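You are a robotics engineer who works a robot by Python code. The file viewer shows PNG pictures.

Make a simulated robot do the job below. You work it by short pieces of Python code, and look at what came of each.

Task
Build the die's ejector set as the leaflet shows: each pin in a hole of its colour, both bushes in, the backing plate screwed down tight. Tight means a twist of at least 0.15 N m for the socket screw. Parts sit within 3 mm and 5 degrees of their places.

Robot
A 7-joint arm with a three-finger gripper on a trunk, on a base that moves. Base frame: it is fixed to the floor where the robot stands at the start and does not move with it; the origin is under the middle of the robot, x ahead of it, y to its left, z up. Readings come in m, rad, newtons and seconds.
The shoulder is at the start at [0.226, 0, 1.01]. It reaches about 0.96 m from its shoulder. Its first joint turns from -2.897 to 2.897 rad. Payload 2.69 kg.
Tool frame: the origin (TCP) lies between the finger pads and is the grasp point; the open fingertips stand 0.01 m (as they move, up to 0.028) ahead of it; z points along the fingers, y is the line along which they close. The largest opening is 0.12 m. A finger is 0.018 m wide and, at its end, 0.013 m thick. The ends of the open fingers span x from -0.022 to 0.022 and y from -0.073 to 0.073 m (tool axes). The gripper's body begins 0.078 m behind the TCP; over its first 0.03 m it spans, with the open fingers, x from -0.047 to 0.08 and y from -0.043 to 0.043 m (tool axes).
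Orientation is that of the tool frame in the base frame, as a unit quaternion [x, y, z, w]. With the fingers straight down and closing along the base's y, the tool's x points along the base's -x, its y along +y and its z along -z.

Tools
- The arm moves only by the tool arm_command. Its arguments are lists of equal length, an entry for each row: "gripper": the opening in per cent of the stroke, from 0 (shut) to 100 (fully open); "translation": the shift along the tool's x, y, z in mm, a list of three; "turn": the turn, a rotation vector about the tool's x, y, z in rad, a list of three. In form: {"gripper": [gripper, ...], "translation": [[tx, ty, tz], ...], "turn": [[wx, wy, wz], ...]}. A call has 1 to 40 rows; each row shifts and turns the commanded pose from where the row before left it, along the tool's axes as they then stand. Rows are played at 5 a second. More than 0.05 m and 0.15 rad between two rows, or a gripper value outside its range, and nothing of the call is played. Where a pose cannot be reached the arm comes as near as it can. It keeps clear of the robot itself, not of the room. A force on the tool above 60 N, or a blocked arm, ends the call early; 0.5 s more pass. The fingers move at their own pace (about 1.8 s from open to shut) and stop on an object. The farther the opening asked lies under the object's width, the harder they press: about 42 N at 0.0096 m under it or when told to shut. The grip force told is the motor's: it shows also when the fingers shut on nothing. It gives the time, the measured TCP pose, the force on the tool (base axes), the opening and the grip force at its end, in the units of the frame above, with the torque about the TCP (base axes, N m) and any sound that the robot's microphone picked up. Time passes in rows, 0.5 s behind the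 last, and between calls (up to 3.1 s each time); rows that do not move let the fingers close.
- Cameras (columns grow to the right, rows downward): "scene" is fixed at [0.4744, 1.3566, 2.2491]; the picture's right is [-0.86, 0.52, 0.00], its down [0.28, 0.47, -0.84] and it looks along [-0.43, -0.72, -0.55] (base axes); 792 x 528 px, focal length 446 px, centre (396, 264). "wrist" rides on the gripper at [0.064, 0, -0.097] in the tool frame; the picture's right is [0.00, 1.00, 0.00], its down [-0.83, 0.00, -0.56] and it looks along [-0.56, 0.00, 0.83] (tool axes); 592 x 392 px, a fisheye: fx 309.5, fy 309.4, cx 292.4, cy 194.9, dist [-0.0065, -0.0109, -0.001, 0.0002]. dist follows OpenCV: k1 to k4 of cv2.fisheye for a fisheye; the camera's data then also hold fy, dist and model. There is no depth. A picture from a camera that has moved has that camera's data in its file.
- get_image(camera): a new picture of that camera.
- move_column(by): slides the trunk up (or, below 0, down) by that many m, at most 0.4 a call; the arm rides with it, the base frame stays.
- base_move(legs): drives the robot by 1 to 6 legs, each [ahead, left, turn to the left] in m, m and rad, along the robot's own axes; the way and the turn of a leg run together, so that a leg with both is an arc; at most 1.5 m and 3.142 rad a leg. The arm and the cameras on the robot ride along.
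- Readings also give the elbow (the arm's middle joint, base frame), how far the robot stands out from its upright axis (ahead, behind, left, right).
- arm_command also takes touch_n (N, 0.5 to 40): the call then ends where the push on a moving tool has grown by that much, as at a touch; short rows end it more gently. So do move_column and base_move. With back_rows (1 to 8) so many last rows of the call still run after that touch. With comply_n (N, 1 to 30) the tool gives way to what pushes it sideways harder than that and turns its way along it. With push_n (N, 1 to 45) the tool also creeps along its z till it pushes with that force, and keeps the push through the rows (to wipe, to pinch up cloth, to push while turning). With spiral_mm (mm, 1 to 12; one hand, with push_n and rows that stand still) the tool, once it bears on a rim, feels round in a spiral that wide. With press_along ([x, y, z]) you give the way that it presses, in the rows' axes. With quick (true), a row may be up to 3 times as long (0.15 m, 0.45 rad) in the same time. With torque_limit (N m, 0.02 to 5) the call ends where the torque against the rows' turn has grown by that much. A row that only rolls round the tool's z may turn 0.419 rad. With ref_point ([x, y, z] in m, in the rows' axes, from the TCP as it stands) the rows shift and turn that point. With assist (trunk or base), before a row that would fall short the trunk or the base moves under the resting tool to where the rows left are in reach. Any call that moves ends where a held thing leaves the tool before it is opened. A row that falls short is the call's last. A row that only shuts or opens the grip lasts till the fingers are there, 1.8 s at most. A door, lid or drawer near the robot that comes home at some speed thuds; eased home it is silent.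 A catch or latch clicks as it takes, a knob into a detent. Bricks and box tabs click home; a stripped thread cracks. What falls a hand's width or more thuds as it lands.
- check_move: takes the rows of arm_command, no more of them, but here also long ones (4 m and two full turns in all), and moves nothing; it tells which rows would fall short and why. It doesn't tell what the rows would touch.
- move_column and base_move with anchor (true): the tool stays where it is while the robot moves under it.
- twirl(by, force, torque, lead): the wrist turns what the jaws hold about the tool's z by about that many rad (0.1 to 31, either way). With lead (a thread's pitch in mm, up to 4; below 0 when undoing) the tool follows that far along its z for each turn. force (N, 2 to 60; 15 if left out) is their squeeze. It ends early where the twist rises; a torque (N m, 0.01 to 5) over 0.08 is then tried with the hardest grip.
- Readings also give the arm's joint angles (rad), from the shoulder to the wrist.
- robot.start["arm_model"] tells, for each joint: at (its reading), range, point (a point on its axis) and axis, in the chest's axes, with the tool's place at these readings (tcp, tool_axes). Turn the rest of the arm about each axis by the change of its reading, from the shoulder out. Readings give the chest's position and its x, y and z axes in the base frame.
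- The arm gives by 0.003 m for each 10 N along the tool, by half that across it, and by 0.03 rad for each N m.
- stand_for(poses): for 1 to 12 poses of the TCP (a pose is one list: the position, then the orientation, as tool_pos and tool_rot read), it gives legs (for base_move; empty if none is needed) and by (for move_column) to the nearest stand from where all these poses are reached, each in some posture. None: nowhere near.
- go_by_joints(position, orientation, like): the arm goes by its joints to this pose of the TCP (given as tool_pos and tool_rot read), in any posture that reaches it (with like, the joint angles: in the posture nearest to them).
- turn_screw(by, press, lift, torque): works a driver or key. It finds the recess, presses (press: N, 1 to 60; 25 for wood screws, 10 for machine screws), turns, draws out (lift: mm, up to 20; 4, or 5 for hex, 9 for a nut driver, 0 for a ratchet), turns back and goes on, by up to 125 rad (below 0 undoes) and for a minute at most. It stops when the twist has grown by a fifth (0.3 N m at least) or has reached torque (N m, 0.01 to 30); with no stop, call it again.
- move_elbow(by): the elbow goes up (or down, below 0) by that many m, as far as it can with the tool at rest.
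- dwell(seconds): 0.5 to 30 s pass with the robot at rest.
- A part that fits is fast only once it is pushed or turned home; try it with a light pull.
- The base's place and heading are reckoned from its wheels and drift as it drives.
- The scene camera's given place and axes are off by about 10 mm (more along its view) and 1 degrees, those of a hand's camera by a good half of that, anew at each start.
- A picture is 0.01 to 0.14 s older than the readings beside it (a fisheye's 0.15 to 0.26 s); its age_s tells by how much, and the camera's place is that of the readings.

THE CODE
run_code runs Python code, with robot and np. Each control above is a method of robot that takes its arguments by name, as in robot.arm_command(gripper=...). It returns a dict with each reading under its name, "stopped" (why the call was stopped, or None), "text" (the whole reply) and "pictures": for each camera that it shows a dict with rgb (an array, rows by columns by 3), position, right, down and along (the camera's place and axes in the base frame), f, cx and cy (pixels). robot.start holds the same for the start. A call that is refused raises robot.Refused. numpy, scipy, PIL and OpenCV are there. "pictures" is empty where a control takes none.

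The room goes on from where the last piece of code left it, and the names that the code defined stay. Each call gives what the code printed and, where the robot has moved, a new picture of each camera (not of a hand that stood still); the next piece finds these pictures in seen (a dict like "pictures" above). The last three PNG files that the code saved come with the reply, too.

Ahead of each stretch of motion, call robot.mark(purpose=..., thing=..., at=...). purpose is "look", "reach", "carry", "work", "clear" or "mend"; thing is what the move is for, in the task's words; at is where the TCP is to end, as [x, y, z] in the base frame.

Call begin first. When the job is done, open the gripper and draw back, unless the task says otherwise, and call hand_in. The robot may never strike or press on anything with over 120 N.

Request:
begin()

```text
The code runs in /workdir/runs/start0.
t: 0.0
tool_pos: [0.5304, -0.0484, 0.9995]
tool_rot: [0.0, 1.0, 0.0, 0.0]
contact_force: [0.4, 0.4, -0.6]
moment: [0.0, 0.03, -0.03]
width: 0.1201
grip_force: 0.2
joint angles: [-0.988, 1.766, 0.96, 2.224, 1.018, 1.906, 1.747]
elbow: [0.4433, 0.2733, 1.1007]
trunk travel left (down, up): [-0.587, 0.026]
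robot x, y, heading: [-0.0024, 0.0005, -0.002]
stands out: [0.578, 0.306, 0.345, 0.306]
chest position: [0.1268, -0.0005, 1.0096]
chest axes: [[1.0, 0.0, 0.0], [0.0, 1.0, 0.0], [0.0, 0.0, 1.0]]
at 0 s; pictures: scene, wrist
```

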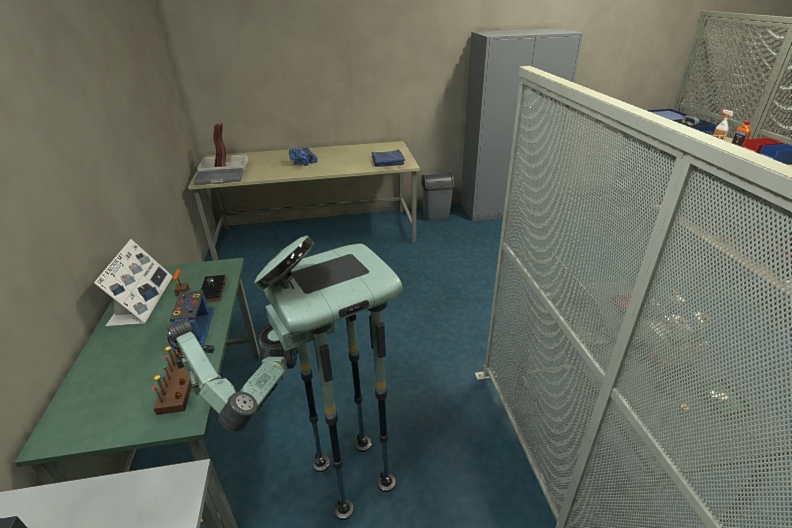

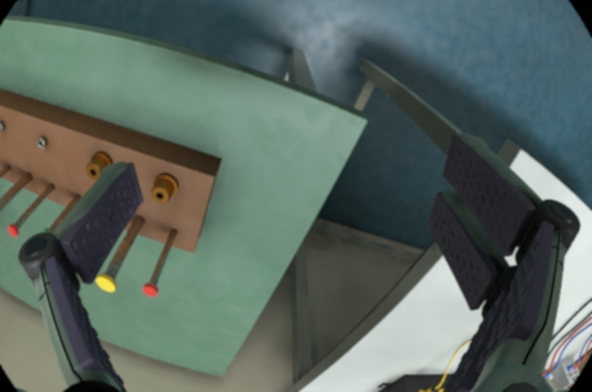

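```python
import numpy as np, cv2
from PIL import Image
s=robot.start
for k,v in s.items():
    if k not in('pictures',): print(k, v)
for c,p in s['pictures'].items():
    print(c,{k:v for k,v in p.items() if k!='rgb'})
im=Image.fromarray(s['pictures']['scene']['rgb'])
im.crop((70,220,290,440)).resize((1320,1320),Image.LANCZOS).save('a.png')
Image.fromarray(s['pictures']['wrist']['rgb']).resize((1480,980),Image.LANCZOS).save('b.png')
print([m for m in dir(robot) if not m.startswith('_')])
```

```text
stopped None
text t: 0.0
tool_pos: [0.5304, -0.0484, 0.9995]
tool_rot: [0.0, 1.0, 0.0, 0.0]
contact_force: [0.4, 0.4, -0.6]
moment: [0.0, 0.03, -0.03]
width: 0.1201
grip_force: 0.2
joint angles: [-0.988, 1.766, 0.96, 2.224, 1.018, 1.906, 1.747]
elbow: [0.4433, 0.2733, 1.1007]
trunk travel left (down, up): [-0.587, 0.026]
robot x, y, heading: [-0.0024, 0.0005, -0.002]
stands out: [0.578, 0.306, 0.345, 0.306]
chest position: [0.1268, -0.0005, 1.0096]
chest axes: [[1.0, 0.0, 0.0], [0.0, 1.0, 0.0], [0.0, 0.0, 1.0]]
t 0.0
tool_pos [0.5304, -0.0484, 0.9995]
tool_rot [0.0, 1.0, 0.0, 0.0]
contact_force [0.4, 0.4, -0.6]
moment [0.0, 0.03, -0.03]
width 0.1201
grip_force 0.2
joint angles [-0.988, 1.766, 0.96, 2.224, 1.018, 1.906, 1.747]
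elbow [0.4433, 0.2733, 1.1007]
trunk travel left (down, up) [-0.587, 0.026]
robot x, y, heading [-0.0024, 0.0005, -0.002]
stands out [0.578, 0.306, 0.345, 0.306]
chest position [0.1268, -0.0005, 1.0096]
chest axes [[1.0, 0.0, 0.0], [0.0, 1.0, 0.0], [0.0, 0.0, 1.0]]
arm_model {'at': [-0.98733, 1.76645, 0.96028, 2.22372, 1.0177, 1.90555, 1.7476], 'range': [[-2.86234, 2.86234], [-1.15192, 2.16421], [-2.56563, 2.56563], [0.03491, 2.56563], [-2.86234, 2.86234], [-2.00713, 2.00713], [-3.00197, 3.00197]], 'point': [[0.1, 0.0, 0.1], [0.1, 0.0, 0.0], [0.1584, 0.0884, 0.021], [0.3165, 0.2755, 0.0898], [0.3641, 0.1796, 0.1452], [0.4047, -0.048, 0.2256], [0.4047, -0.048, 0.1556]], 'axis': [[0.0, 0.0, -1.0], [0.8345, -0.551, 0.0], [0.5405, 0.8186, 0.1944], [0.5662, -0.183, -0.8037], [0.1659, -0.9298, 0.3286], [0.9844, 0.1757, 0.0], [0.0, -0.0001, -1.0]], 'slides': [False, False, False, False, False, False, False], 'tcp': [0.4047, -0.048, -0.0098], 'tool_axes': [[-1.0, 0.0002, 0.0], [0.0002, 1.0, -0.0001], [0.0, -0.0001, -1.0]]}
scene {'position': array([0.4744, 1.3566, 2.2491]), 'right': array([-0.8561,  0.5168,  0.    ]), 'down': array([ 0.2829,  0.4686, -0.8369]), 'along': array([-0.4325, -0.7165, -0.5473]), 'f': 446.5, 'cx': 396.0, 'cy': 264.0, 'age_s': 0.031}
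wrist {'position': array([ 0.4655, -0.047 ,  1.0964]), 'right': array([-0.0033,  1.    , -0.0023]), 'down': array([0.833 , 0.004 , 0.5532]), 'along': array([ 5.532e-01, -1.000e-04, -8.330e-01]), 'f': 309.5, 'cx': 292.4, 'cy': 194.9, 'fy': 309.4, 'dist': array([-0.0065, -0.0109, -0.001 ,  0.0002]), 'model': 'fisheye', 'age_s': 0.24}
['Refused', 'start']
at 0 s; pictures: a.png, b.png
```

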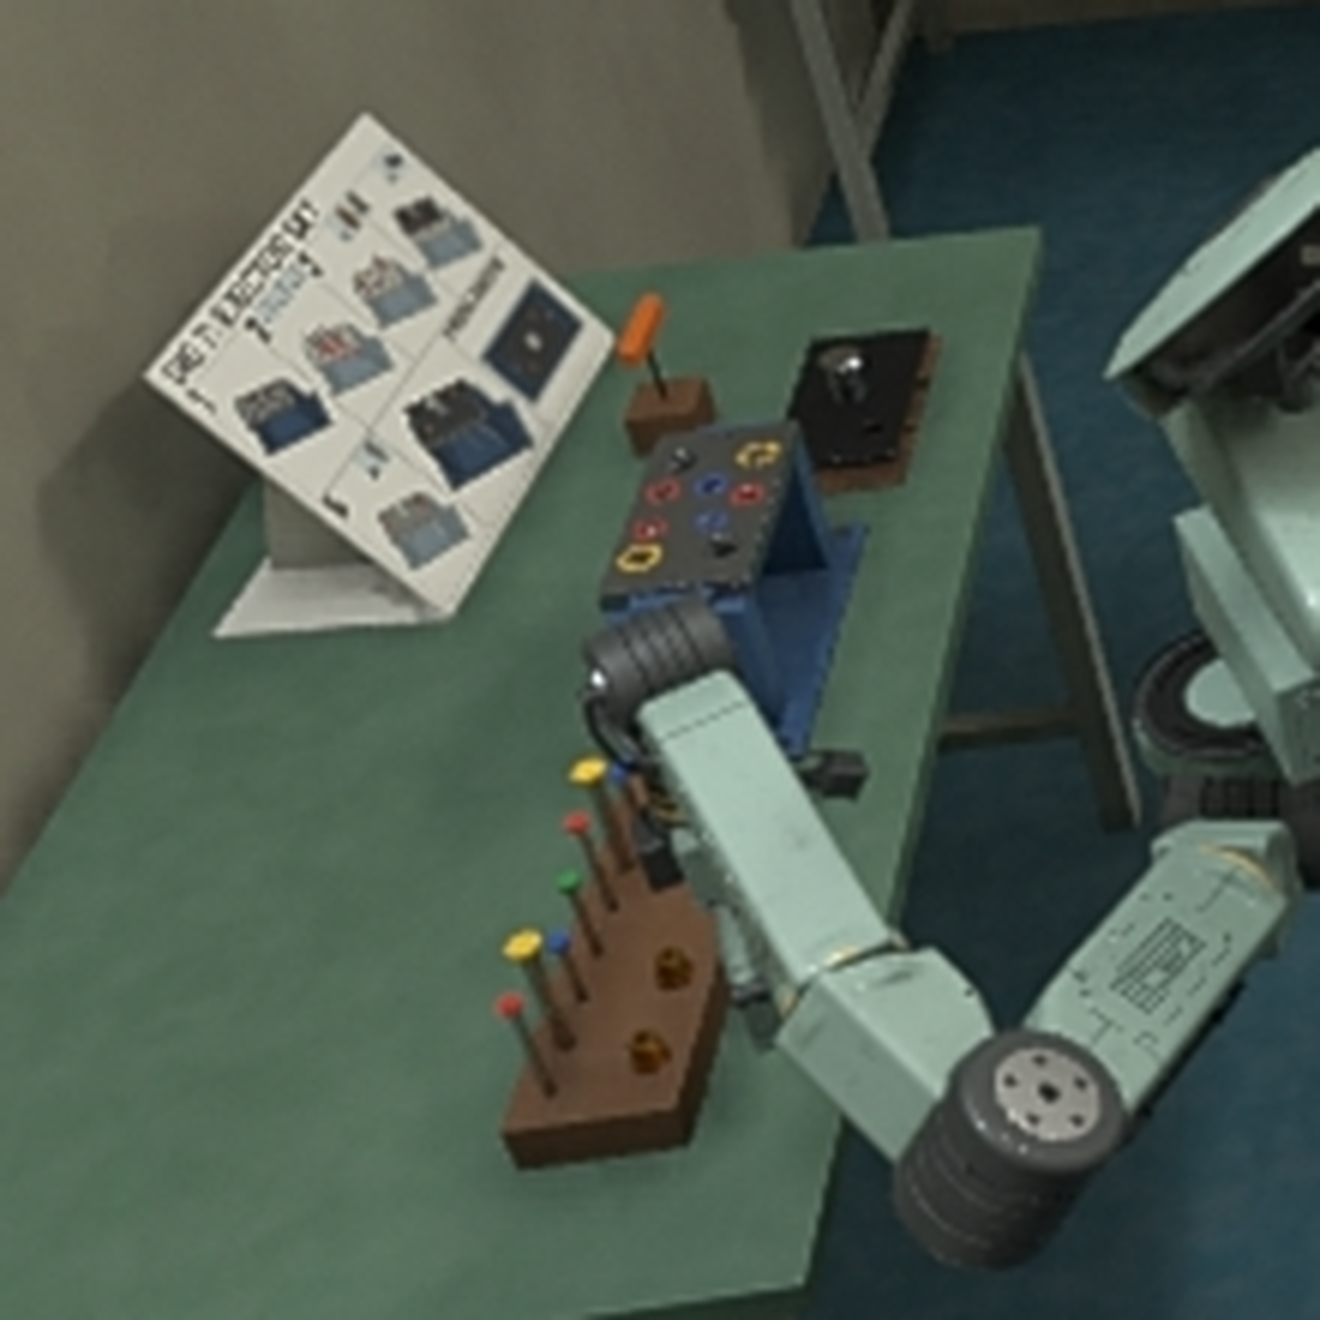

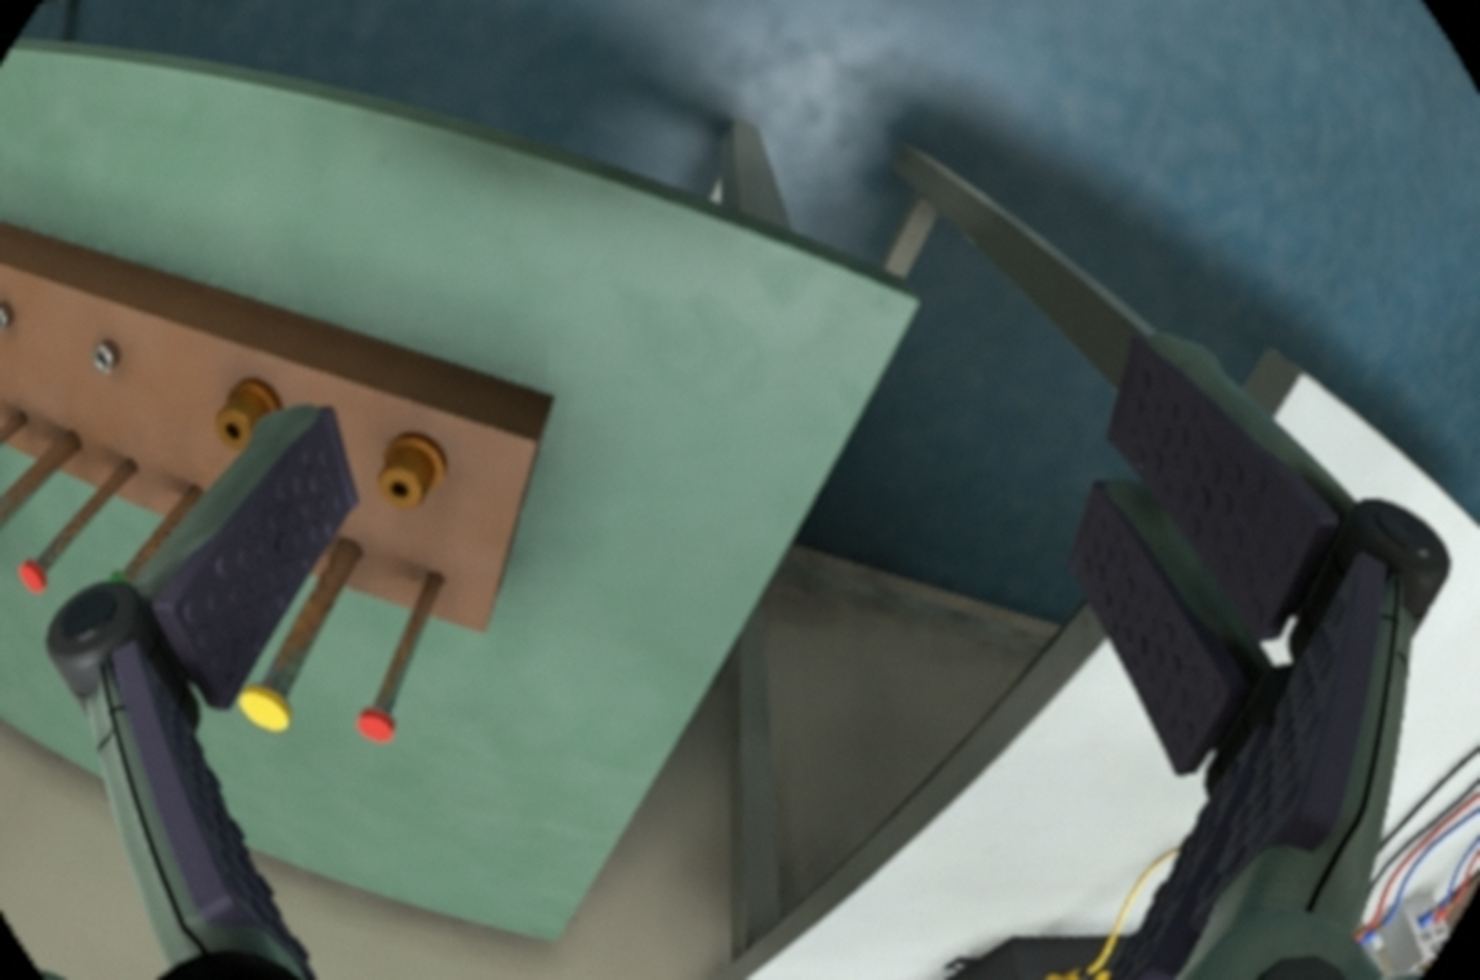

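```python
from scipy.spatial.transform import Rotation as R
from scipy.optimize import least_squares
np.set_printoptions(precision=4,suppress=True)
def axes(p): return np.array([p['right'],p['down'],p['along']],float).T
def cam_ray(p,u,v):
    if p.get('model')=='fisheye':
        K=np.array([[p['f'],0,p['cx']],[0,p['fy'],p['cy']],[0,0,1]])
        x=(u-p['cx'])/p['f'];y=(v-p['cy'])/p['fy'];td=np.hypot(x,y);th=td
        k=p['dist']
        for i in range(20):
            th=td/(1+k[0]*th**2+k[1]*th**4+k[2]*th**6+k[3]*th**8)
        d=np.array([np.sin(th)*x/max(td,1e-9),np.sin(th)*y/max(td,1e-9),np.cos(th)])
    else:
        d=np.array([(u-p['cx'])/p['f'],(v-p['cy'])/p['f'],1.]);d/=np.linalg.norm(d)
    return d
def ray(p,u,v):
    d=axes(p)@cam_ray(p,u,v)
    return np.array(p['position'],float),d/np.linalg.norm(d)
def proj(p,X):
    X=np.asarray(X,float)
    c=(X-np.array(p['position']))@axes(p)
    if p.get('model')=='fisheye':
        r=np.hypot(c[...,0],c[...,1]);th=np.arctan2(r,c[...,2]);k=p['dist']
        td=th*(1+k[0]*th**2+k[1]*th**4+k[2]*th**6+k[3]*th**8)
        r=np.maximum(r,1e-12)
        return np.stack([p['cx']+p['f']*td*c[...,0]/r,p['cy']+p['fy']*td*c[...,1]/r],-1)
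    return np.stack([p['cx']+p['f']*c[...,0]/c[...,2],p['cy']+p['f']*c[...,1]/c[...,2]],-1)
def onz(p,u,v,z):
    o,d=ray(p,u,v);return o+d*(z-o[2])/d[2]
def tri(obs):
    A=np.zeros((3,3));b=np.zeros(3);rs=[ray(*o) for o in obs]
    for o,d in rs:
        M=np.eye(3)-np.outer(d,d);A+=M;b+=M@o
    X=np.linalg.solve(A,b)
    return X,[round(float(np.linalg.norm(np.cross(X-o,d)))*1000,2) for o,d in rs]
S0=s['pictures']['scene'];W0=s['pictures']['wrist']
def sc(x,y): return (S0,70+x/6-0.5,220+y/6-0.5)
def wr(x,y): return (W0,x/2.5-0.5,y/2.5-0.5)
for n,a,b in [('red',(510,1006),(377,724)),('yel',(523,945),(265,707)),('bush1',(645,1043),(400,487)),('bush2',(670,962),(233,430)),('tab',(803,1283),(918,303)),('red2',(577,824),(33,576)),('rackc',(503,1131),(487,631)),('rackc2',(682,1108),(536,441))]:
    print(n,tri([sc(*a),wr(*b)]))
print(tri([(S0,16,459),wr(555,941)]))
```

```text
red (array([ 0.6662, -0.1569,  0.9216]), [23.7, 23.7])
yel (array([ 0.6462, -0.1877,  0.9392]), [22.64, 22.64])
bush1 (array([ 0.6125, -0.165 ,  0.8391]), [25.52, 25.52])
bush2 (array([ 0.581 , -0.2257,  0.8502]), [27.22, 27.22])
tab (array([0.566 , 0.0409, 0.7648]), [16.62, 16.62])
red2 (array([ 0.5897, -0.256 ,  0.9587]), [19.31, 19.31])
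rackc (array([ 0.7029, -0.147 ,  0.8283]), [24.74, 24.74])
rackc2 (array([ 0.6065, -0.1169,  0.8108]), [24.29, 24.29])
(array([ 1.1548, -0.194 ,  0.7959]), [24.87, 24.87])
at 0 s; pictures: none, as the robot has not moved
```

```python
pairs=[((510,1006),(377,724)),((523,945),(265,707)),((645,1043),(400,487)),((670,962),(233,430)),((803,1283),(918,303)),((577,824),(33,576)),((503,1131),(487,631)),((682,1108),(536,441))]
obs=[(sc(*a)[1:],wr(*b)[1:]) for a,b in pairs]+[((16,459),wr(555,941)[1:]),((209,459),wr(1300,373)[1:])]
def adj(p,w,t=np.zeros(3)):
    q=dict(p);M=R.from_rotvec(w).as_matrix()
    for k in('right','down','along'): q[k]=M@p[k]
    q['position']=p['position']+t
    return q
def f(x):
    S=adj(S0,x[:3],x[6:9]);W=adj(W0,x[3:6]);r=[];Z=[]
    for a,b in obs:
        X,e=tri([(S,*a),(W,*b)]);Z.append(X[2])
        r+=list(proj(S,X)-a)+list((proj(W,X)-b))
    r+=[(Z[4]-Z[8])*300,(Z[2]-Z[3])*300,(Z[6]-Z[7])*300,(Z[0]-Z[5])*300]
    return np.r_[r,x[:3]/0.017,x[3:6]/0.009,x[6:9]/0.01]
x=least_squares(f,np.zeros(9)).x;print(x,f(x))
S1=adj(S0,x[:3],x[6:9]);W1=adj(W0,x[3:6])
for a,b in obs: print(tri([(S1,*a),(W1,*b)]))
zt=tri([(S1,*obs[4][0]),(W1,*obs[4][1])])[0][2]
def S_(x,y,z): return onz(S1,*sc(x,y)[1:],z)
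print('far corner',S_(1040,228,zt))
for n,a,dz in [('die1',(603,597),.1),('die2',(748,585),.1),('die3',(797,422),.1),('die4',(670,435),.1),('diebase',(866,527),.01),('plate',(860,400),.02),('keyblock',(668,390),.04),('leaf',(450,617),0),('leaf2',(617,341),0),('leaftop',(143,376),.2),('leaftop2',(364,113),.2)]:
    print(n,S_(*a,zt+dz))
im=Image.fromarray(S0['rgb'])
H=cv2.getPerspectiveTransform(np.float32([sc(143,376)[1:],sc(364,113)[1:],sc(617,341)[1:],sc(450,617)[1:]]),np.float32([[0,0],[1200,0],[1200,900],[0,900]]))
Image.fromarray(cv2.warpPerspective(S0['rgb'],H,(1200,900),flags=cv2.INTER_CUBIC)).save('a.png')
```

```text
[-0.0229 -0.0023  0.0088  0.0016 -0.0005  0.0009  0.003  -0.0001 -0.0001] [ 0.0636  0.119  -0.4866  0.43    0.065   0.1958 -0.7589  0.5228 -0.0801
 -0.0623  0.1618 -0.2413 -0.1807 -0.1945  0.6384 -0.6726 -0.0772 -0.0126
  0.0561 -0.1884 -0.0068 -0.1588  0.4191 -0.0695  0.0871  0.0799 -0.3092
  0.3762 -0.2414 -0.1069  0.4339 -0.8473 -0.0639 -0.0785  0.065  -0.0739
  0.0939 -0.0316 -0.0821  0.3293 -0.0367  1.1862 -0.2275  0.6633 -1.3474
 -0.1356  0.5167  0.176  -0.0526  0.1017  0.297  -0.0113 -0.0058]
(array([ 0.6825, -0.1794,  0.9306]), [0.63, 0.63])
(array([ 0.6675, -0.2202,  0.941 ]), [0.92, 0.92])
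(array([ 0.6186, -0.1733,  0.8655]), [0.29, 0.29])
(array([ 0.5934, -0.2478,  0.8615]), [0.98, 0.98])
(array([0.5677, 0.0275, 0.8079]), [0.2, 0.2])
(array([ 0.6232, -0.3433,  0.9284]), [0.57, 0.57])
(array([ 0.7115, -0.1606,  0.8477]), [0.57, 0.57])
(array([ 0.6082, -0.1202,  0.8485]), [0.9, 0.9])
(array([ 1.1741, -0.2124,  0.8081]), [0.28, 0.28])
(array([0.5676, 0.1911, 0.8543]), [0.37, 0.37])
far corner [ 0.1028 -1.2024  0.8079]
die1 [ 0.5739 -0.6362  0.9079]
die2 [ 0.4719 -0.5912  0.9079]
die3 [ 0.3948 -0.8073  0.9079]
die4 [ 0.4931 -0.8453  0.9079]
diebase [ 0.3679 -0.7527  0.8179]
plate [ 0.3325 -0.9425  0.8279]
keyblock [ 0.4841 -1.0217  0.8479]
leaf [ 0.6966 -0.8244  0.8079]
leaf2 [ 0.5141 -1.207   0.8079]
leaftop [ 0.856  -1.0046  1.0079]
leaftop2 [ 0.6638 -1.4185  1.0079]
at 0 s; pictures: a.png
```

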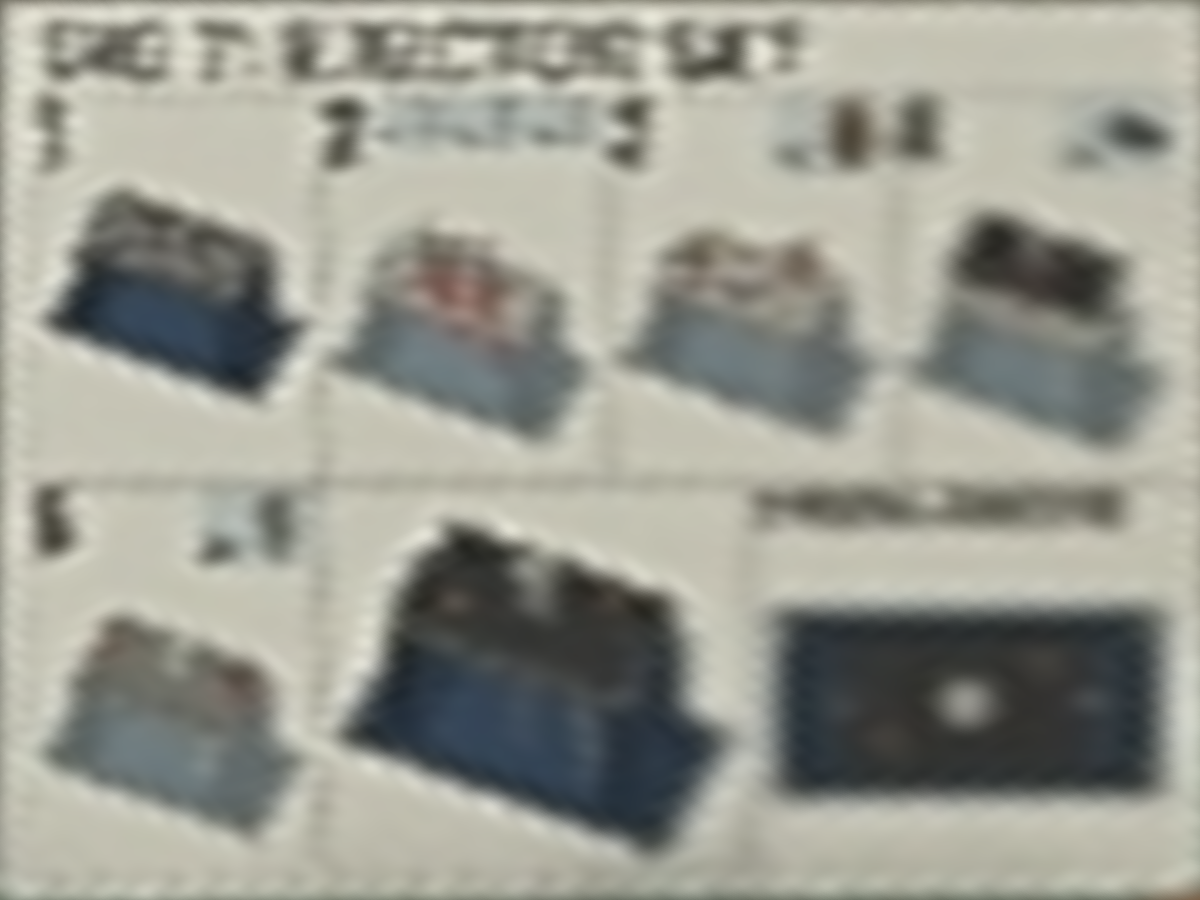

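```python
AM=s['arm_model'];q0=np.array(AM['at']);RNG=np.array(AM['range']);PT=np.array(AM['point']);AX=np.array(AM['axis']);AX/=np.linalg.norm(AX,axis=1)[:,None]
def fk(q,allp=False):
    Rm=np.eye(3);t=np.zeros(3);pts=[]
    for i in range(7):
        pts.append(Rm@PT[i]+t)
        Ri=R.from_rotvec(AX[i]*(q[i]-q0[i])).as_matrix();ti=PT[i]-Ri@PT[i]
        t=Rm@ti+t;Rm=Rm@Ri
    p=Rm@np.array(AM['tcp'])+t;Ro=Rm@np.array(AM['tool_axes']).T
    return (p,Ro,pts) if allp else (p,Ro)
def down(yaw): return R.from_euler('z',yaw)*R.from_quat([0,1,0,0])
def ik(p,Ro,qi):
    def f(q):
        a,b=fk(q);return np.r_[(a-p)*1000,R.from_matrix(b@Ro.T).as_rotvec()*300,0.05*(q-qi)]
    r=least_squares(f,np.clip(qi,RNG[:,0]+.011,RNG[:,1]-.011),bounds=(RNG[:,0]+.01,RNG[:,1]-.01))
    return r.x,np.linalg.norm(r.fun[:6])
th=-0.37;U=np.array([np.cos(th),np.sin(th),0]);V=np.array([-np.sin(th),np.cos(th),0])
for n,a,dz in [('die1',(603,597),.13),('die2',(748,585),.13),('die3',(797,422),.13),('die4',(670,435),.13),('diebase',(866,527),.01),('diebase2',(805,750),.01),('plate',(860,400),.025),('keyblock',(668,390),.04),('key',(641,328),.14),('leaf',(450,617),0),('leaf2',(617,341),0),('leaftop',(143,376),.25),('leaftop2',(364,113),.25)]:
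    X=S_(*a,zt+dz);print(n,round(X@U,3),round(X@V,3))
tg=[('pinL',.70,.08,1.02),('pinR',.70,-.22,1.10),('bush',.64,.06,.87),('dieL',.72,-.38,1.10),('dieR',.66,-.54,1.10),('plate',.65,-.76,.86),('key',.82,-.77,1.03),('keydie',.69,-.38,1.12)]
for bu,bv in[(0.08,-.38),(0.13,-.38),(0.17,-.38)]:
    print(bu,bv)
    for n,u,v,z in tg:
        q,e=ik(np.array([u-bu-.129,v-bv,z-1.03]),down(0).as_matrix(),q0);print('  ',n,q.round(2),round(e,1))
poses=[list(U*u+V*v+[0,0,z])+list(down(th).as_quat()) for n,u,v,z in tg]
print(robot.stand_for(poses=[[float(a) for a in p] for p in poses]))
```

```text
die1 0.747 -0.345
die2 0.638 -0.34
die3 0.644 -0.564
die4 0.747 -0.564
diebase 0.615 -0.569
diebase2 0.612 -0.277
plate 0.648 -0.751
keyblock 0.821 -0.777
key 0.806 -0.727
leaf 0.948 -0.517
leaf2 0.916 -0.939
leaftop 1.113 -0.544
leaftop2 1.084 -0.981
0.08 -0.38
   pinL [-1.51  1.68  1.12  1.45  1.56  2.    2.99] 81.4
   pinR [-1.33  1.93  1.04  1.73  1.09  2.    2.54] 0.0
   bush [-1.73  1.62  1.43  1.74  1.57  1.71  2.99] 58.6
   dieL [-0.96  1.92  1.02  1.76  1.08  2.    2.13] 0.0
   dieR [-0.63  1.99  1.03  1.84  0.99  1.92  1.7 ] 0.0
   plate [-0.04  1.64  1.46  1.75  1.49  1.67  1.42] 0.0
   key [0.2  1.88 1.4  0.85 1.44 1.9  2.04] 0.0
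   keydie [-1.02  1.97  0.97  1.81  0.99  2.    2.1 ] 0.0
0.13 -0.38
   pinL [-1.63  1.68  1.12  1.56  1.51  2.    2.99] 78.4
   pinR [-1.46  1.91  0.97  1.87  1.02  2.    2.5 ] 0.0
   bush [-1.85  1.6   1.4   1.85  1.57  1.74  2.99] 62.3
   dieL [-1.04  1.91  0.94  1.91  0.99  2.    2.03] 0.0
   dieR [-0.68  2.02  0.97  1.97  0.89  1.88  1.6 ] 0.0
   plate [-0.02  1.64  1.46  1.87  1.47  1.66  1.28] 0.0
   key [0.11 1.88 1.37 1.12 1.37 1.89 1.85] 0.0
   keydie [-1.1   1.96  0.88  1.94  0.9   2.    2.01] 0.0
0.17 -0.38
   pinL [-1.72  1.68  1.11  1.64  1.47  2.    2.99] 78.8
   pinR [-1.56  1.9   0.9   1.97  0.95  2.    2.48] 0.0
   bush [-1.94  1.58  1.39  1.93  1.57  1.76  2.99] 67.7
   dieL [-1.1   1.9   0.87  2.02  0.92  2.    1.96] 0.0
   dieR [-0.72  2.05  0.91  2.06  0.81  1.84  1.53] 0.0
   plate [0.   1.65 1.45 1.96 1.45 1.65 1.17] 0.0
   key [0.07 1.89 1.34 1.28 1.32 1.87 1.72] 0.0
   keydie [-1.16  1.95  0.8   2.04  0.82  2.    1.93] 0.0
{'stopped': None, 'text': 'legs: [[0.075, -0.525, 0.0]]\nby: 0.0', 'legs': [[0.075, -0.525, 0.0]], 'by': 0.0, 'pictures': {}}
at 0 s; pictures: scene, wrist
```

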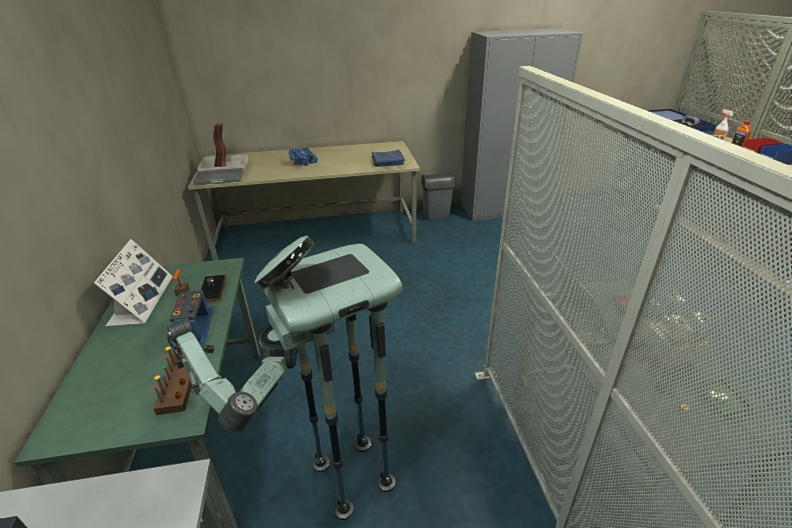

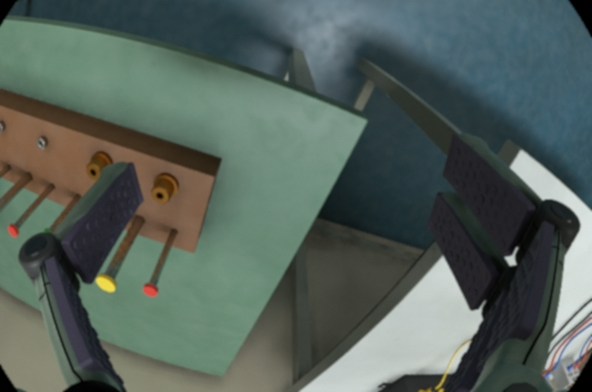

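```python
last=dict(s);LOG=[];PICS=[]
def upd(r,show=True):
    global last
    if 'tool_pos' in r: last=r;LOG.append({k:v for k,v in r.items() if k!='pictures'})
    if show: print(r['text'])
    return r
def P(): return np.array(last['tool_pos'],float)
def Q(): return R.from_quat(last['tool_rot'])
def brief(r):
    e=(Q()*R.from_quat([0,1,0,0]).inv()).as_euler('zyx')
    print('t',r['t'],'p',r['tool_pos'],'yaw,ty,tx',e.round(4),'F',r['contact_force'],'M',r['moment'],'w',r['width'],'g',r['grip_force'],'stop',r['stopped'],'q',r['joint angles'],'chest',r['chest position'])
    known=('t:','tool_','contact_f','moment','width','grip_f','joint a','elbow','trunk tr','robot x','stands','chest')
    for l in r['text'].split('\n'):
        if not l.startswith(known): print('   ',l)
def rows_for(poses,p0=None,r0=None):
    p=P() if p0 is None else p0;r=Q() if r0 is None else r0;T=[];Wv=[];G=[]
    for pp,rr,g in poses:
        T.append([float(a) for a in r.inv().apply(pp-p)*1000]);Wv.append([float(a) for a in (r.inv()*rr).as_rotvec()]);G.append(float(g));p,r=pp,rr
    return dict(gripper=G,translation=T,turn=Wv)
def path(wps,step=0.035,astep=0.12,smooth=3):
    # wps: (pos,rot,grip); constant pace along the polyline, corners and ends rounded
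    p,r=P(),Q();ps=[p];rv=[np.zeros(3)];gs=[wps[0][2]];ts=[0];r0=r
    for w in wps:
        pp,rr,g=np.array(w[0],float),w[1],w[2];st=w[3] if len(w)>3 else step
        ts.append(ts[-1]+max(np.linalg.norm(pp-p)/st,(r.inv()*rr).magnitude()/astep,1e-3));ps.append(pp);rv.append((rr*r0.inv()).as_rotvec());gs.append(g);p,r=pp,rr
    n=int(np.ceil(ts[-1]));tt=np.linspace(0,ts[-1],n+1)
    A=np.c_[np.array(ps),np.array(rv)]
    B=np.array([np.interp(tt,ts,A[:,i]) for i in range(6)]).T
    g=[gs[min(np.searchsorted(ts,t-1e-9),len(gs)-1)] for t in tt[1:]]
    if smooth>1:
        B=np.r_[[B[0]]*(smooth-1),B,[B[-1]]*(smooth-1)]
        B=np.array([B[i:i+smooth].mean(0) for i in range(len(B)-smooth+1)])
        g=[g[0]]*((smooth-1)//2)+g+[g[-1]]*(smooth//2)
    return [(b[:3],R.from_rotvec(b[3:])*r0,gg) for b,gg in zip(B[1:],g)]
def go(wps,step=0.035,astep=0.12,smooth=3,check=True,**kw):
    rows=rows_for(path(wps,step,astep,smooth))
    assert len(rows['gripper'])<=40,len(rows['gripper'])
    r=robot.arm_command(**rows,**kw);upd(r,False);brief(r);return r
def chk(wps,**k):
    print(robot.check_move(**rows_for(path(wps,**k)))['text'])
def snap(name=None,scale=2.5):
    r=robot.get_image(camera='wrist');p=dict(r['pictures']['wrist'])
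    src=r if 'tool_pos' in r else last
    p['tp']=np.array(src['tool_pos']);p['tq']=np.array(src['tool_rot']);p['w']=src['width'];p['q']=np.array(src['joint angles']);PICS.append(p)
    if name: Image.fromarray(p['rgb']).resize((int(592*scale),int(392*scale)),Image.LANCZOS).save(name)
    print('pic',len(PICS)-1);return p
def mark(purpose,thing,at): robot.mark(purpose=purpose,thing=thing,at=[float(round(a,4)) for a in at])
B=U*.12+V*(-.34)
mark('reach','die and leaflet',B+U*.53+[0,0,1.08])
chk([(P()+[0,0,.08],Q(),100)])
r=go([([0.53,0,1.08],Q(),100)])
print(r['pictures'].keys())
M=np.array([[np.sin(th),-(1-np.cos(th))],[1-np.cos(th),np.sin(th)]])/th
al=np.linalg.solve(M,B[:2]);print(al)
upd(robot.base_move(legs=[[float(al[0]),float(al[1]),th]]))
p=snap('a.png');print({k:v for k,v in p.items() if k!='rgb'})
```

```text
every row is in reach
t 1.4 p [0.5302, 0.0, 1.08] yaw,ty,tx [-0.002  0.    -0.   ] F [0.2, -0.3, 0.5] M [-0.01, 0.04, 0.0] w 0.1201 g 0.1 stop None q [-1.192, 1.963, 0.869, 2.061, 0.85, 1.923, 1.993] chest [0.1274, -0.0009, 1.0112]
    joints allow a turn about the tool's z of: [1.047, -0.349]
dict_keys([])
[ 0.0557 -0.3583]
t: 4.9
tool_pos: [0.4829, -0.5545, 1.0809]
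tool_rot: [0.187, 0.982, 0.0, 0.0]
contact_force: [-0.1, 0.2, 0.2]
moment: [0.02, 0.02, -0.02]
width: 0.1201
grip_force: 0.1
joint angles: [-1.19, 1.963, 0.869, 2.059, 0.852, 1.925, 1.993]
elbow: [0.4425, -0.2287, 1.1684]
trunk travel left (down, up): [-0.587, 0.026]
robot x, y, heading: [-0.0128, -0.3594, -0.377]
stands out: [0.579, 0.306, 0.357, 0.306]
chest position: [0.1052, -0.4072, 1.0103]
chest axes: [[0.9304, -0.3666, 0.0], [0.3666, 0.9304, -0.0002], [0.0001, 0.0002, 1.0]]
pic 0
{'position': array([ 0.4223, -0.5318,  1.1766]), 'right': array([ 0.3632,  0.9317, -0.0006]), 'down': array([ 0.774 , -0.3012,  0.557 ]), 'along': array([ 0.5188, -0.2028, -0.8305]), 'f': 309.5, 'cx': 292.4, 'cy': 194.9, 'fy': 309.4, 'dist': array([-0.0065, -0.0109, -0.001 ,  0.0002]), 'model': 'fisheye', 'age_s': 0.245, 'tp': array([ 0.4829, -0.5545,  1.0809]), 'tq': array([0.187, 0.982, 0.   , 0.   ]), 'w': 0.1201, 'q': array([-1.19 ,  1.963,  0.869,  2.059,  0.852,  1.925,  1.993])}
at 5 s; pictures: scene, wrist, a.png
```

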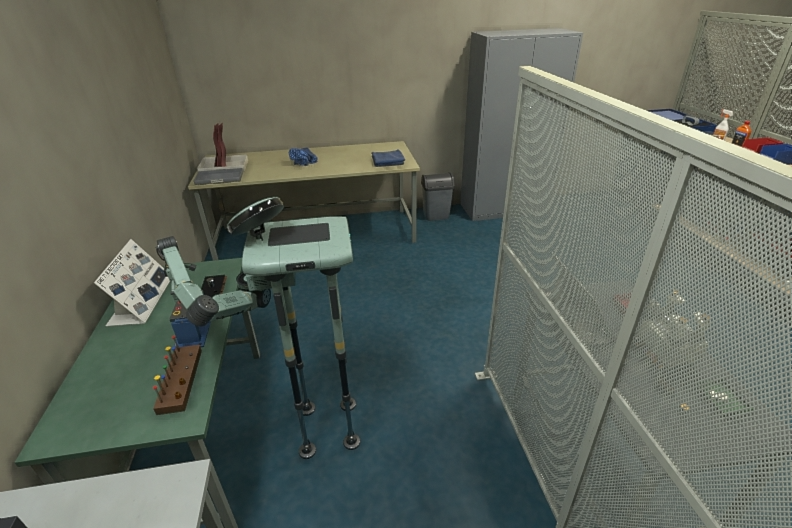

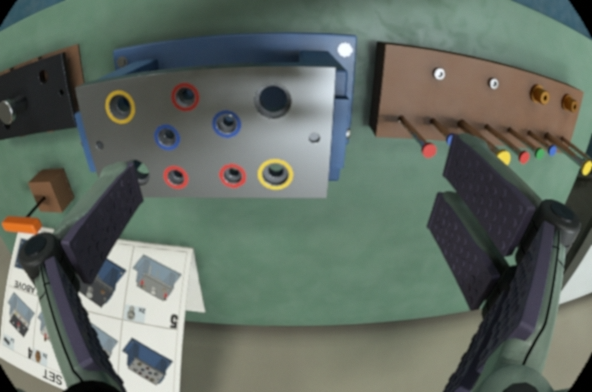

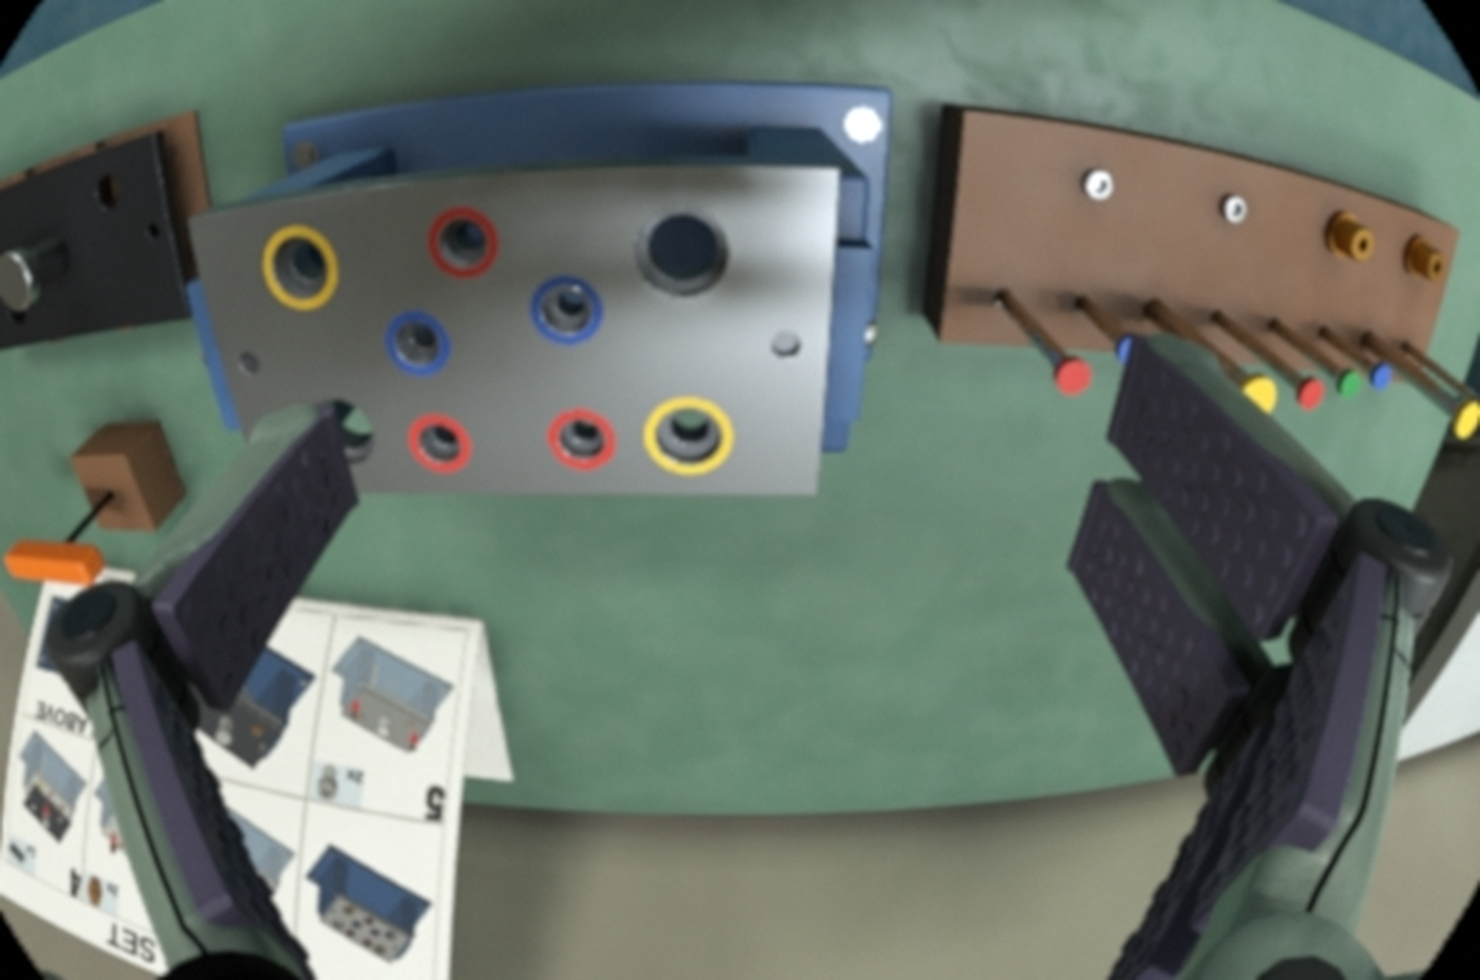

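```python
th=-0.376;U=np.array([np.cos(th),np.sin(th),0]);V=np.array([-np.sin(th),np.cos(th),0]);Z=np.array([0,0,1.])
def T(u,v,z): return U*u+V*v+Z*z
def uv(X): X=np.asarray(X);return np.stack([X@U,X@V,X[...,2]],-1)
rl=down(th-0.33)*R.from_rotvec([0,-0.2,0])
print(rl.apply([0,0,1]))
w=[(T(.76,-.63,1.085),rl,100)]
chk(w)
mark('look','leaflet',w[0][0])
go(w)
p=snap('a.png')
def view(p,X,fov=40,size=1000,up=Z,name=None):
    o=np.array(p['position']);a=np.array(X)-o;a/=np.linalg.norm(a);rt=np.cross(a,up);rt/=np.linalg.norm(rt);dn=np.cross(a,rt)
    f=size/2/np.tan(np.radians(fov/2));xx,yy=np.meshgrid(np.arange(size)-size/2,np.arange(size)-size/2)
    m=proj(p,o+a*f+xx[...,None]*rt+yy[...,None]*dn).astype(np.float32)
    im=cv2.remap(p['rgb'],m[...,0],m[...,1],cv2.INTER_LANCZOS4)
    if name: Image.fromarray(im).save(name)
    return im
view(p,T(1.0,-.73,.93),70,1400,name='b.png');
```

```text
[ 0.1512 -0.1289 -0.9801]
every row is in reach
t 7.6 p [0.475, -0.8676, 1.0832] yaw,ty,tx [-0.7182 -0.1475 -0.1326] F [0.0, -0.1, -0.7] M [0.0, -0.02, 0.02] w 0.1201 g 0.1 stop None q [-0.283, 2.033, 1.185, 1.604, 1.255, 1.813, 2.026] chest [0.105, -0.4077, 1.0098]
    joints allow a turn about the tool's z of: [0.873, -5.061]
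pic 1
at 8 s; pictures: scene, wrist, a.png, b.png
```

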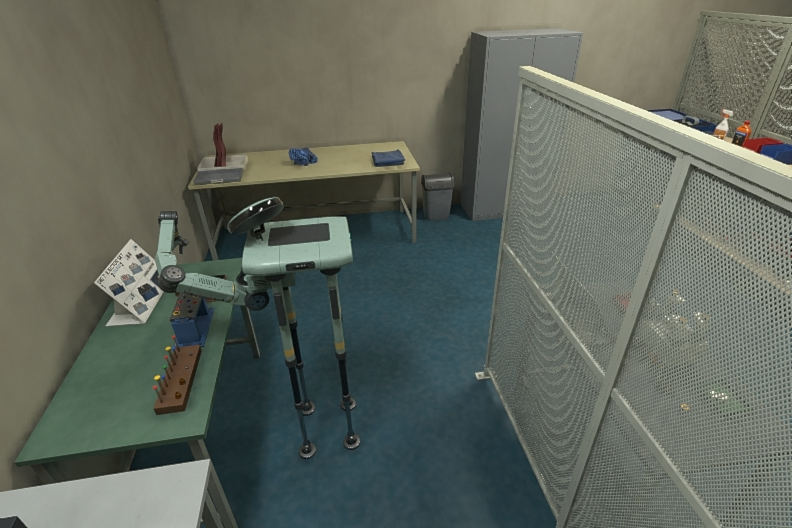

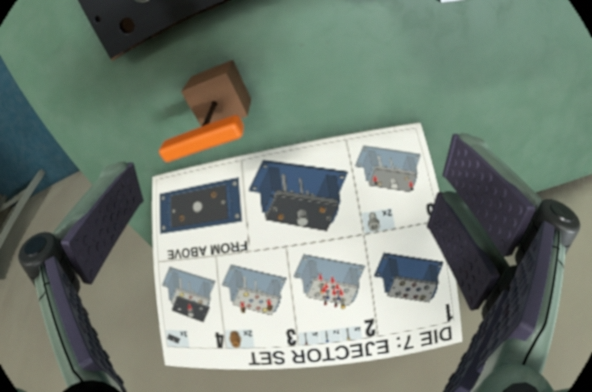

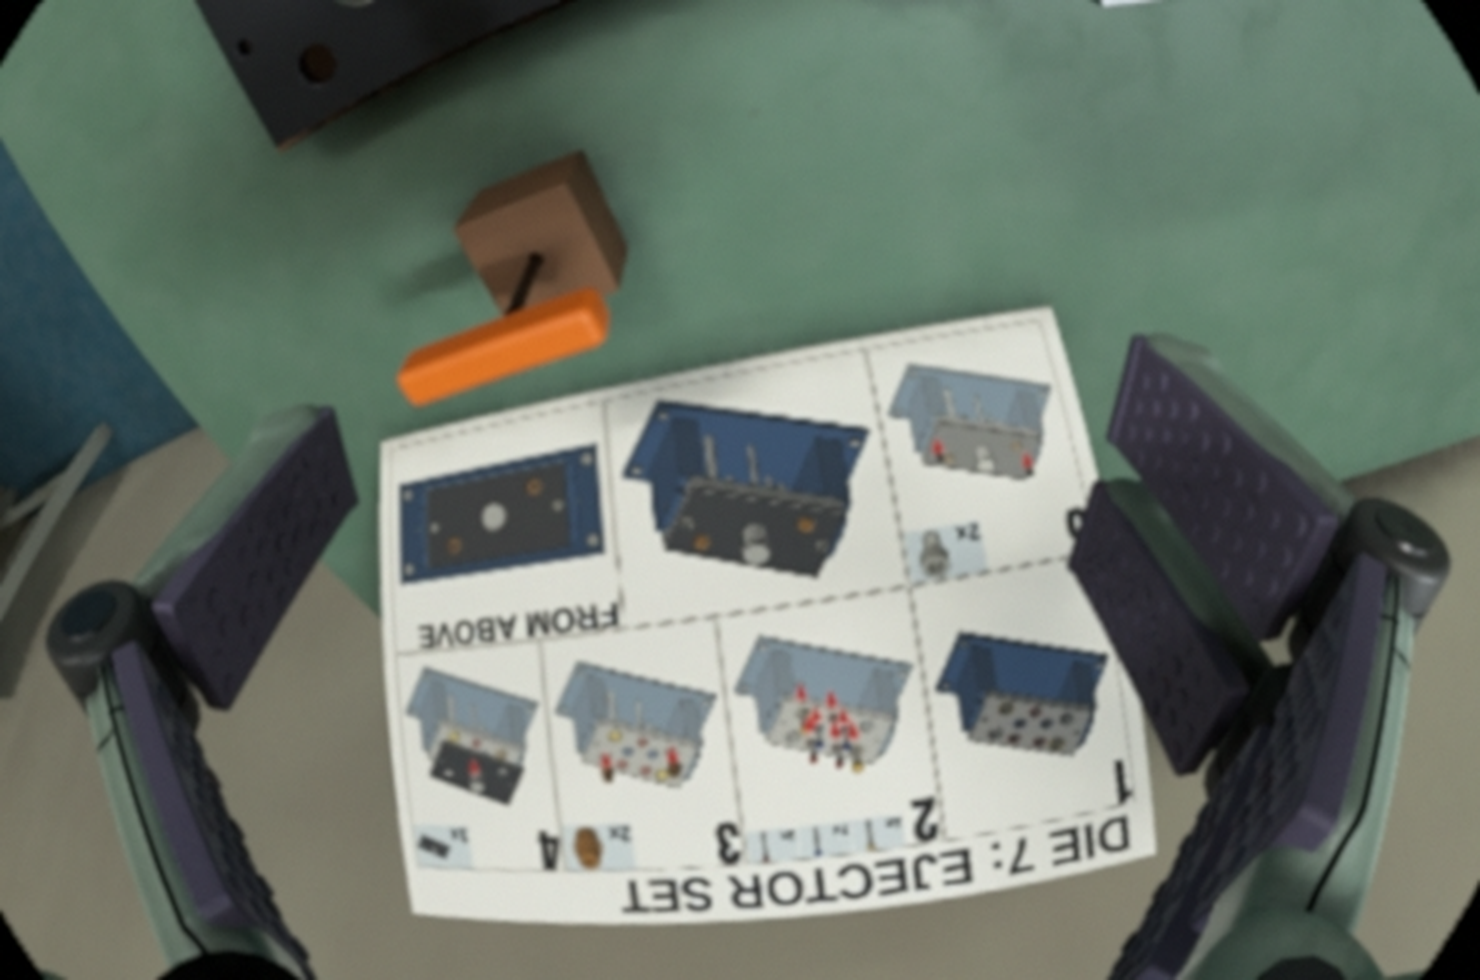

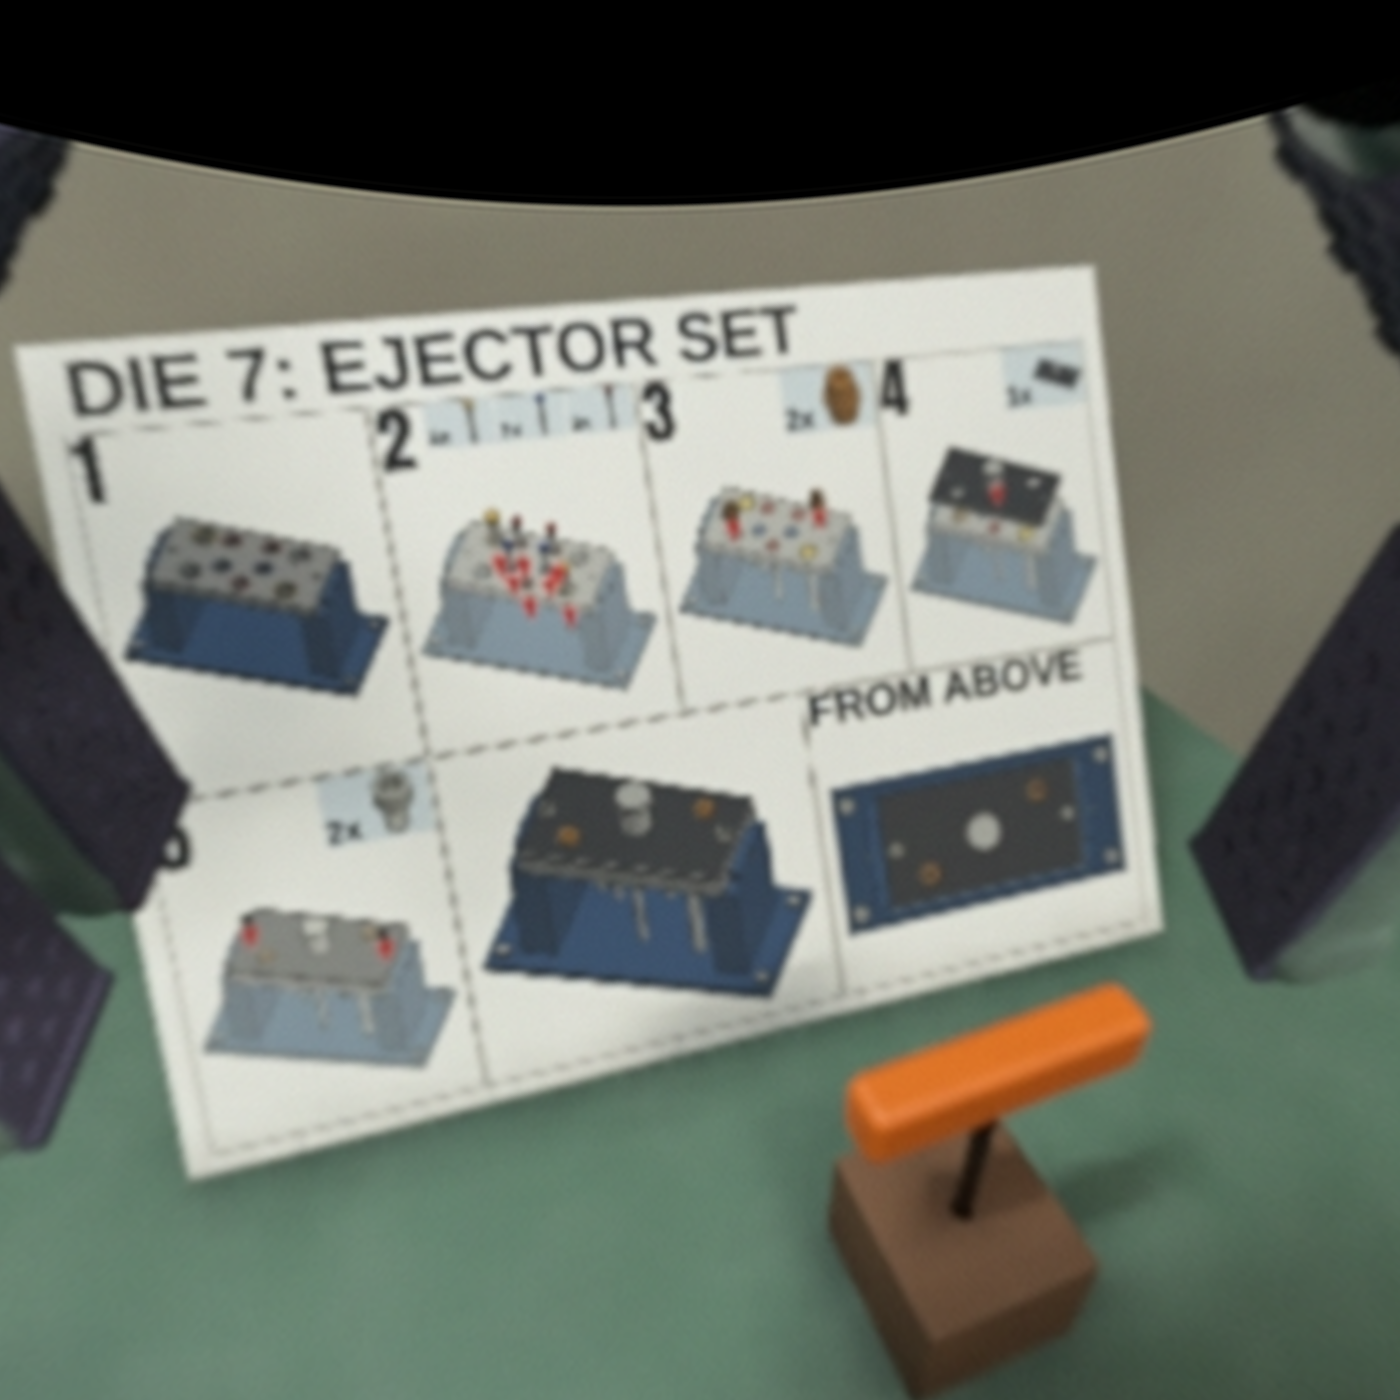

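```python
RY=down(th+np.pi/2)
mark('reach','red pin',T(.70,-.21,.95))
w=[(T(.695,-.535,1.03),RY,100)]
chk(w);go(w,astep=0.14)
p=snap('a.png')
```

```text
every row is in reach
t 11.2 p [0.4503, -0.7505, 1.0327] yaw,ty,tx [ 1.1982 -0.0072  0.0001] F [-0.8, -1.1, 0.3] M [0.0, -0.02, 0.0] w 0.1201 g 0.1 stop None q [-0.592, 2.016, 1.157, 1.915, 1.007, 1.77, 0.094] chest [0.1054, -0.408, 1.009]
    joints allow a turn about the tool's z of: [2.967, -3.142]
pic 2
at 11 s; pictures: scene, wrist, a.png
```

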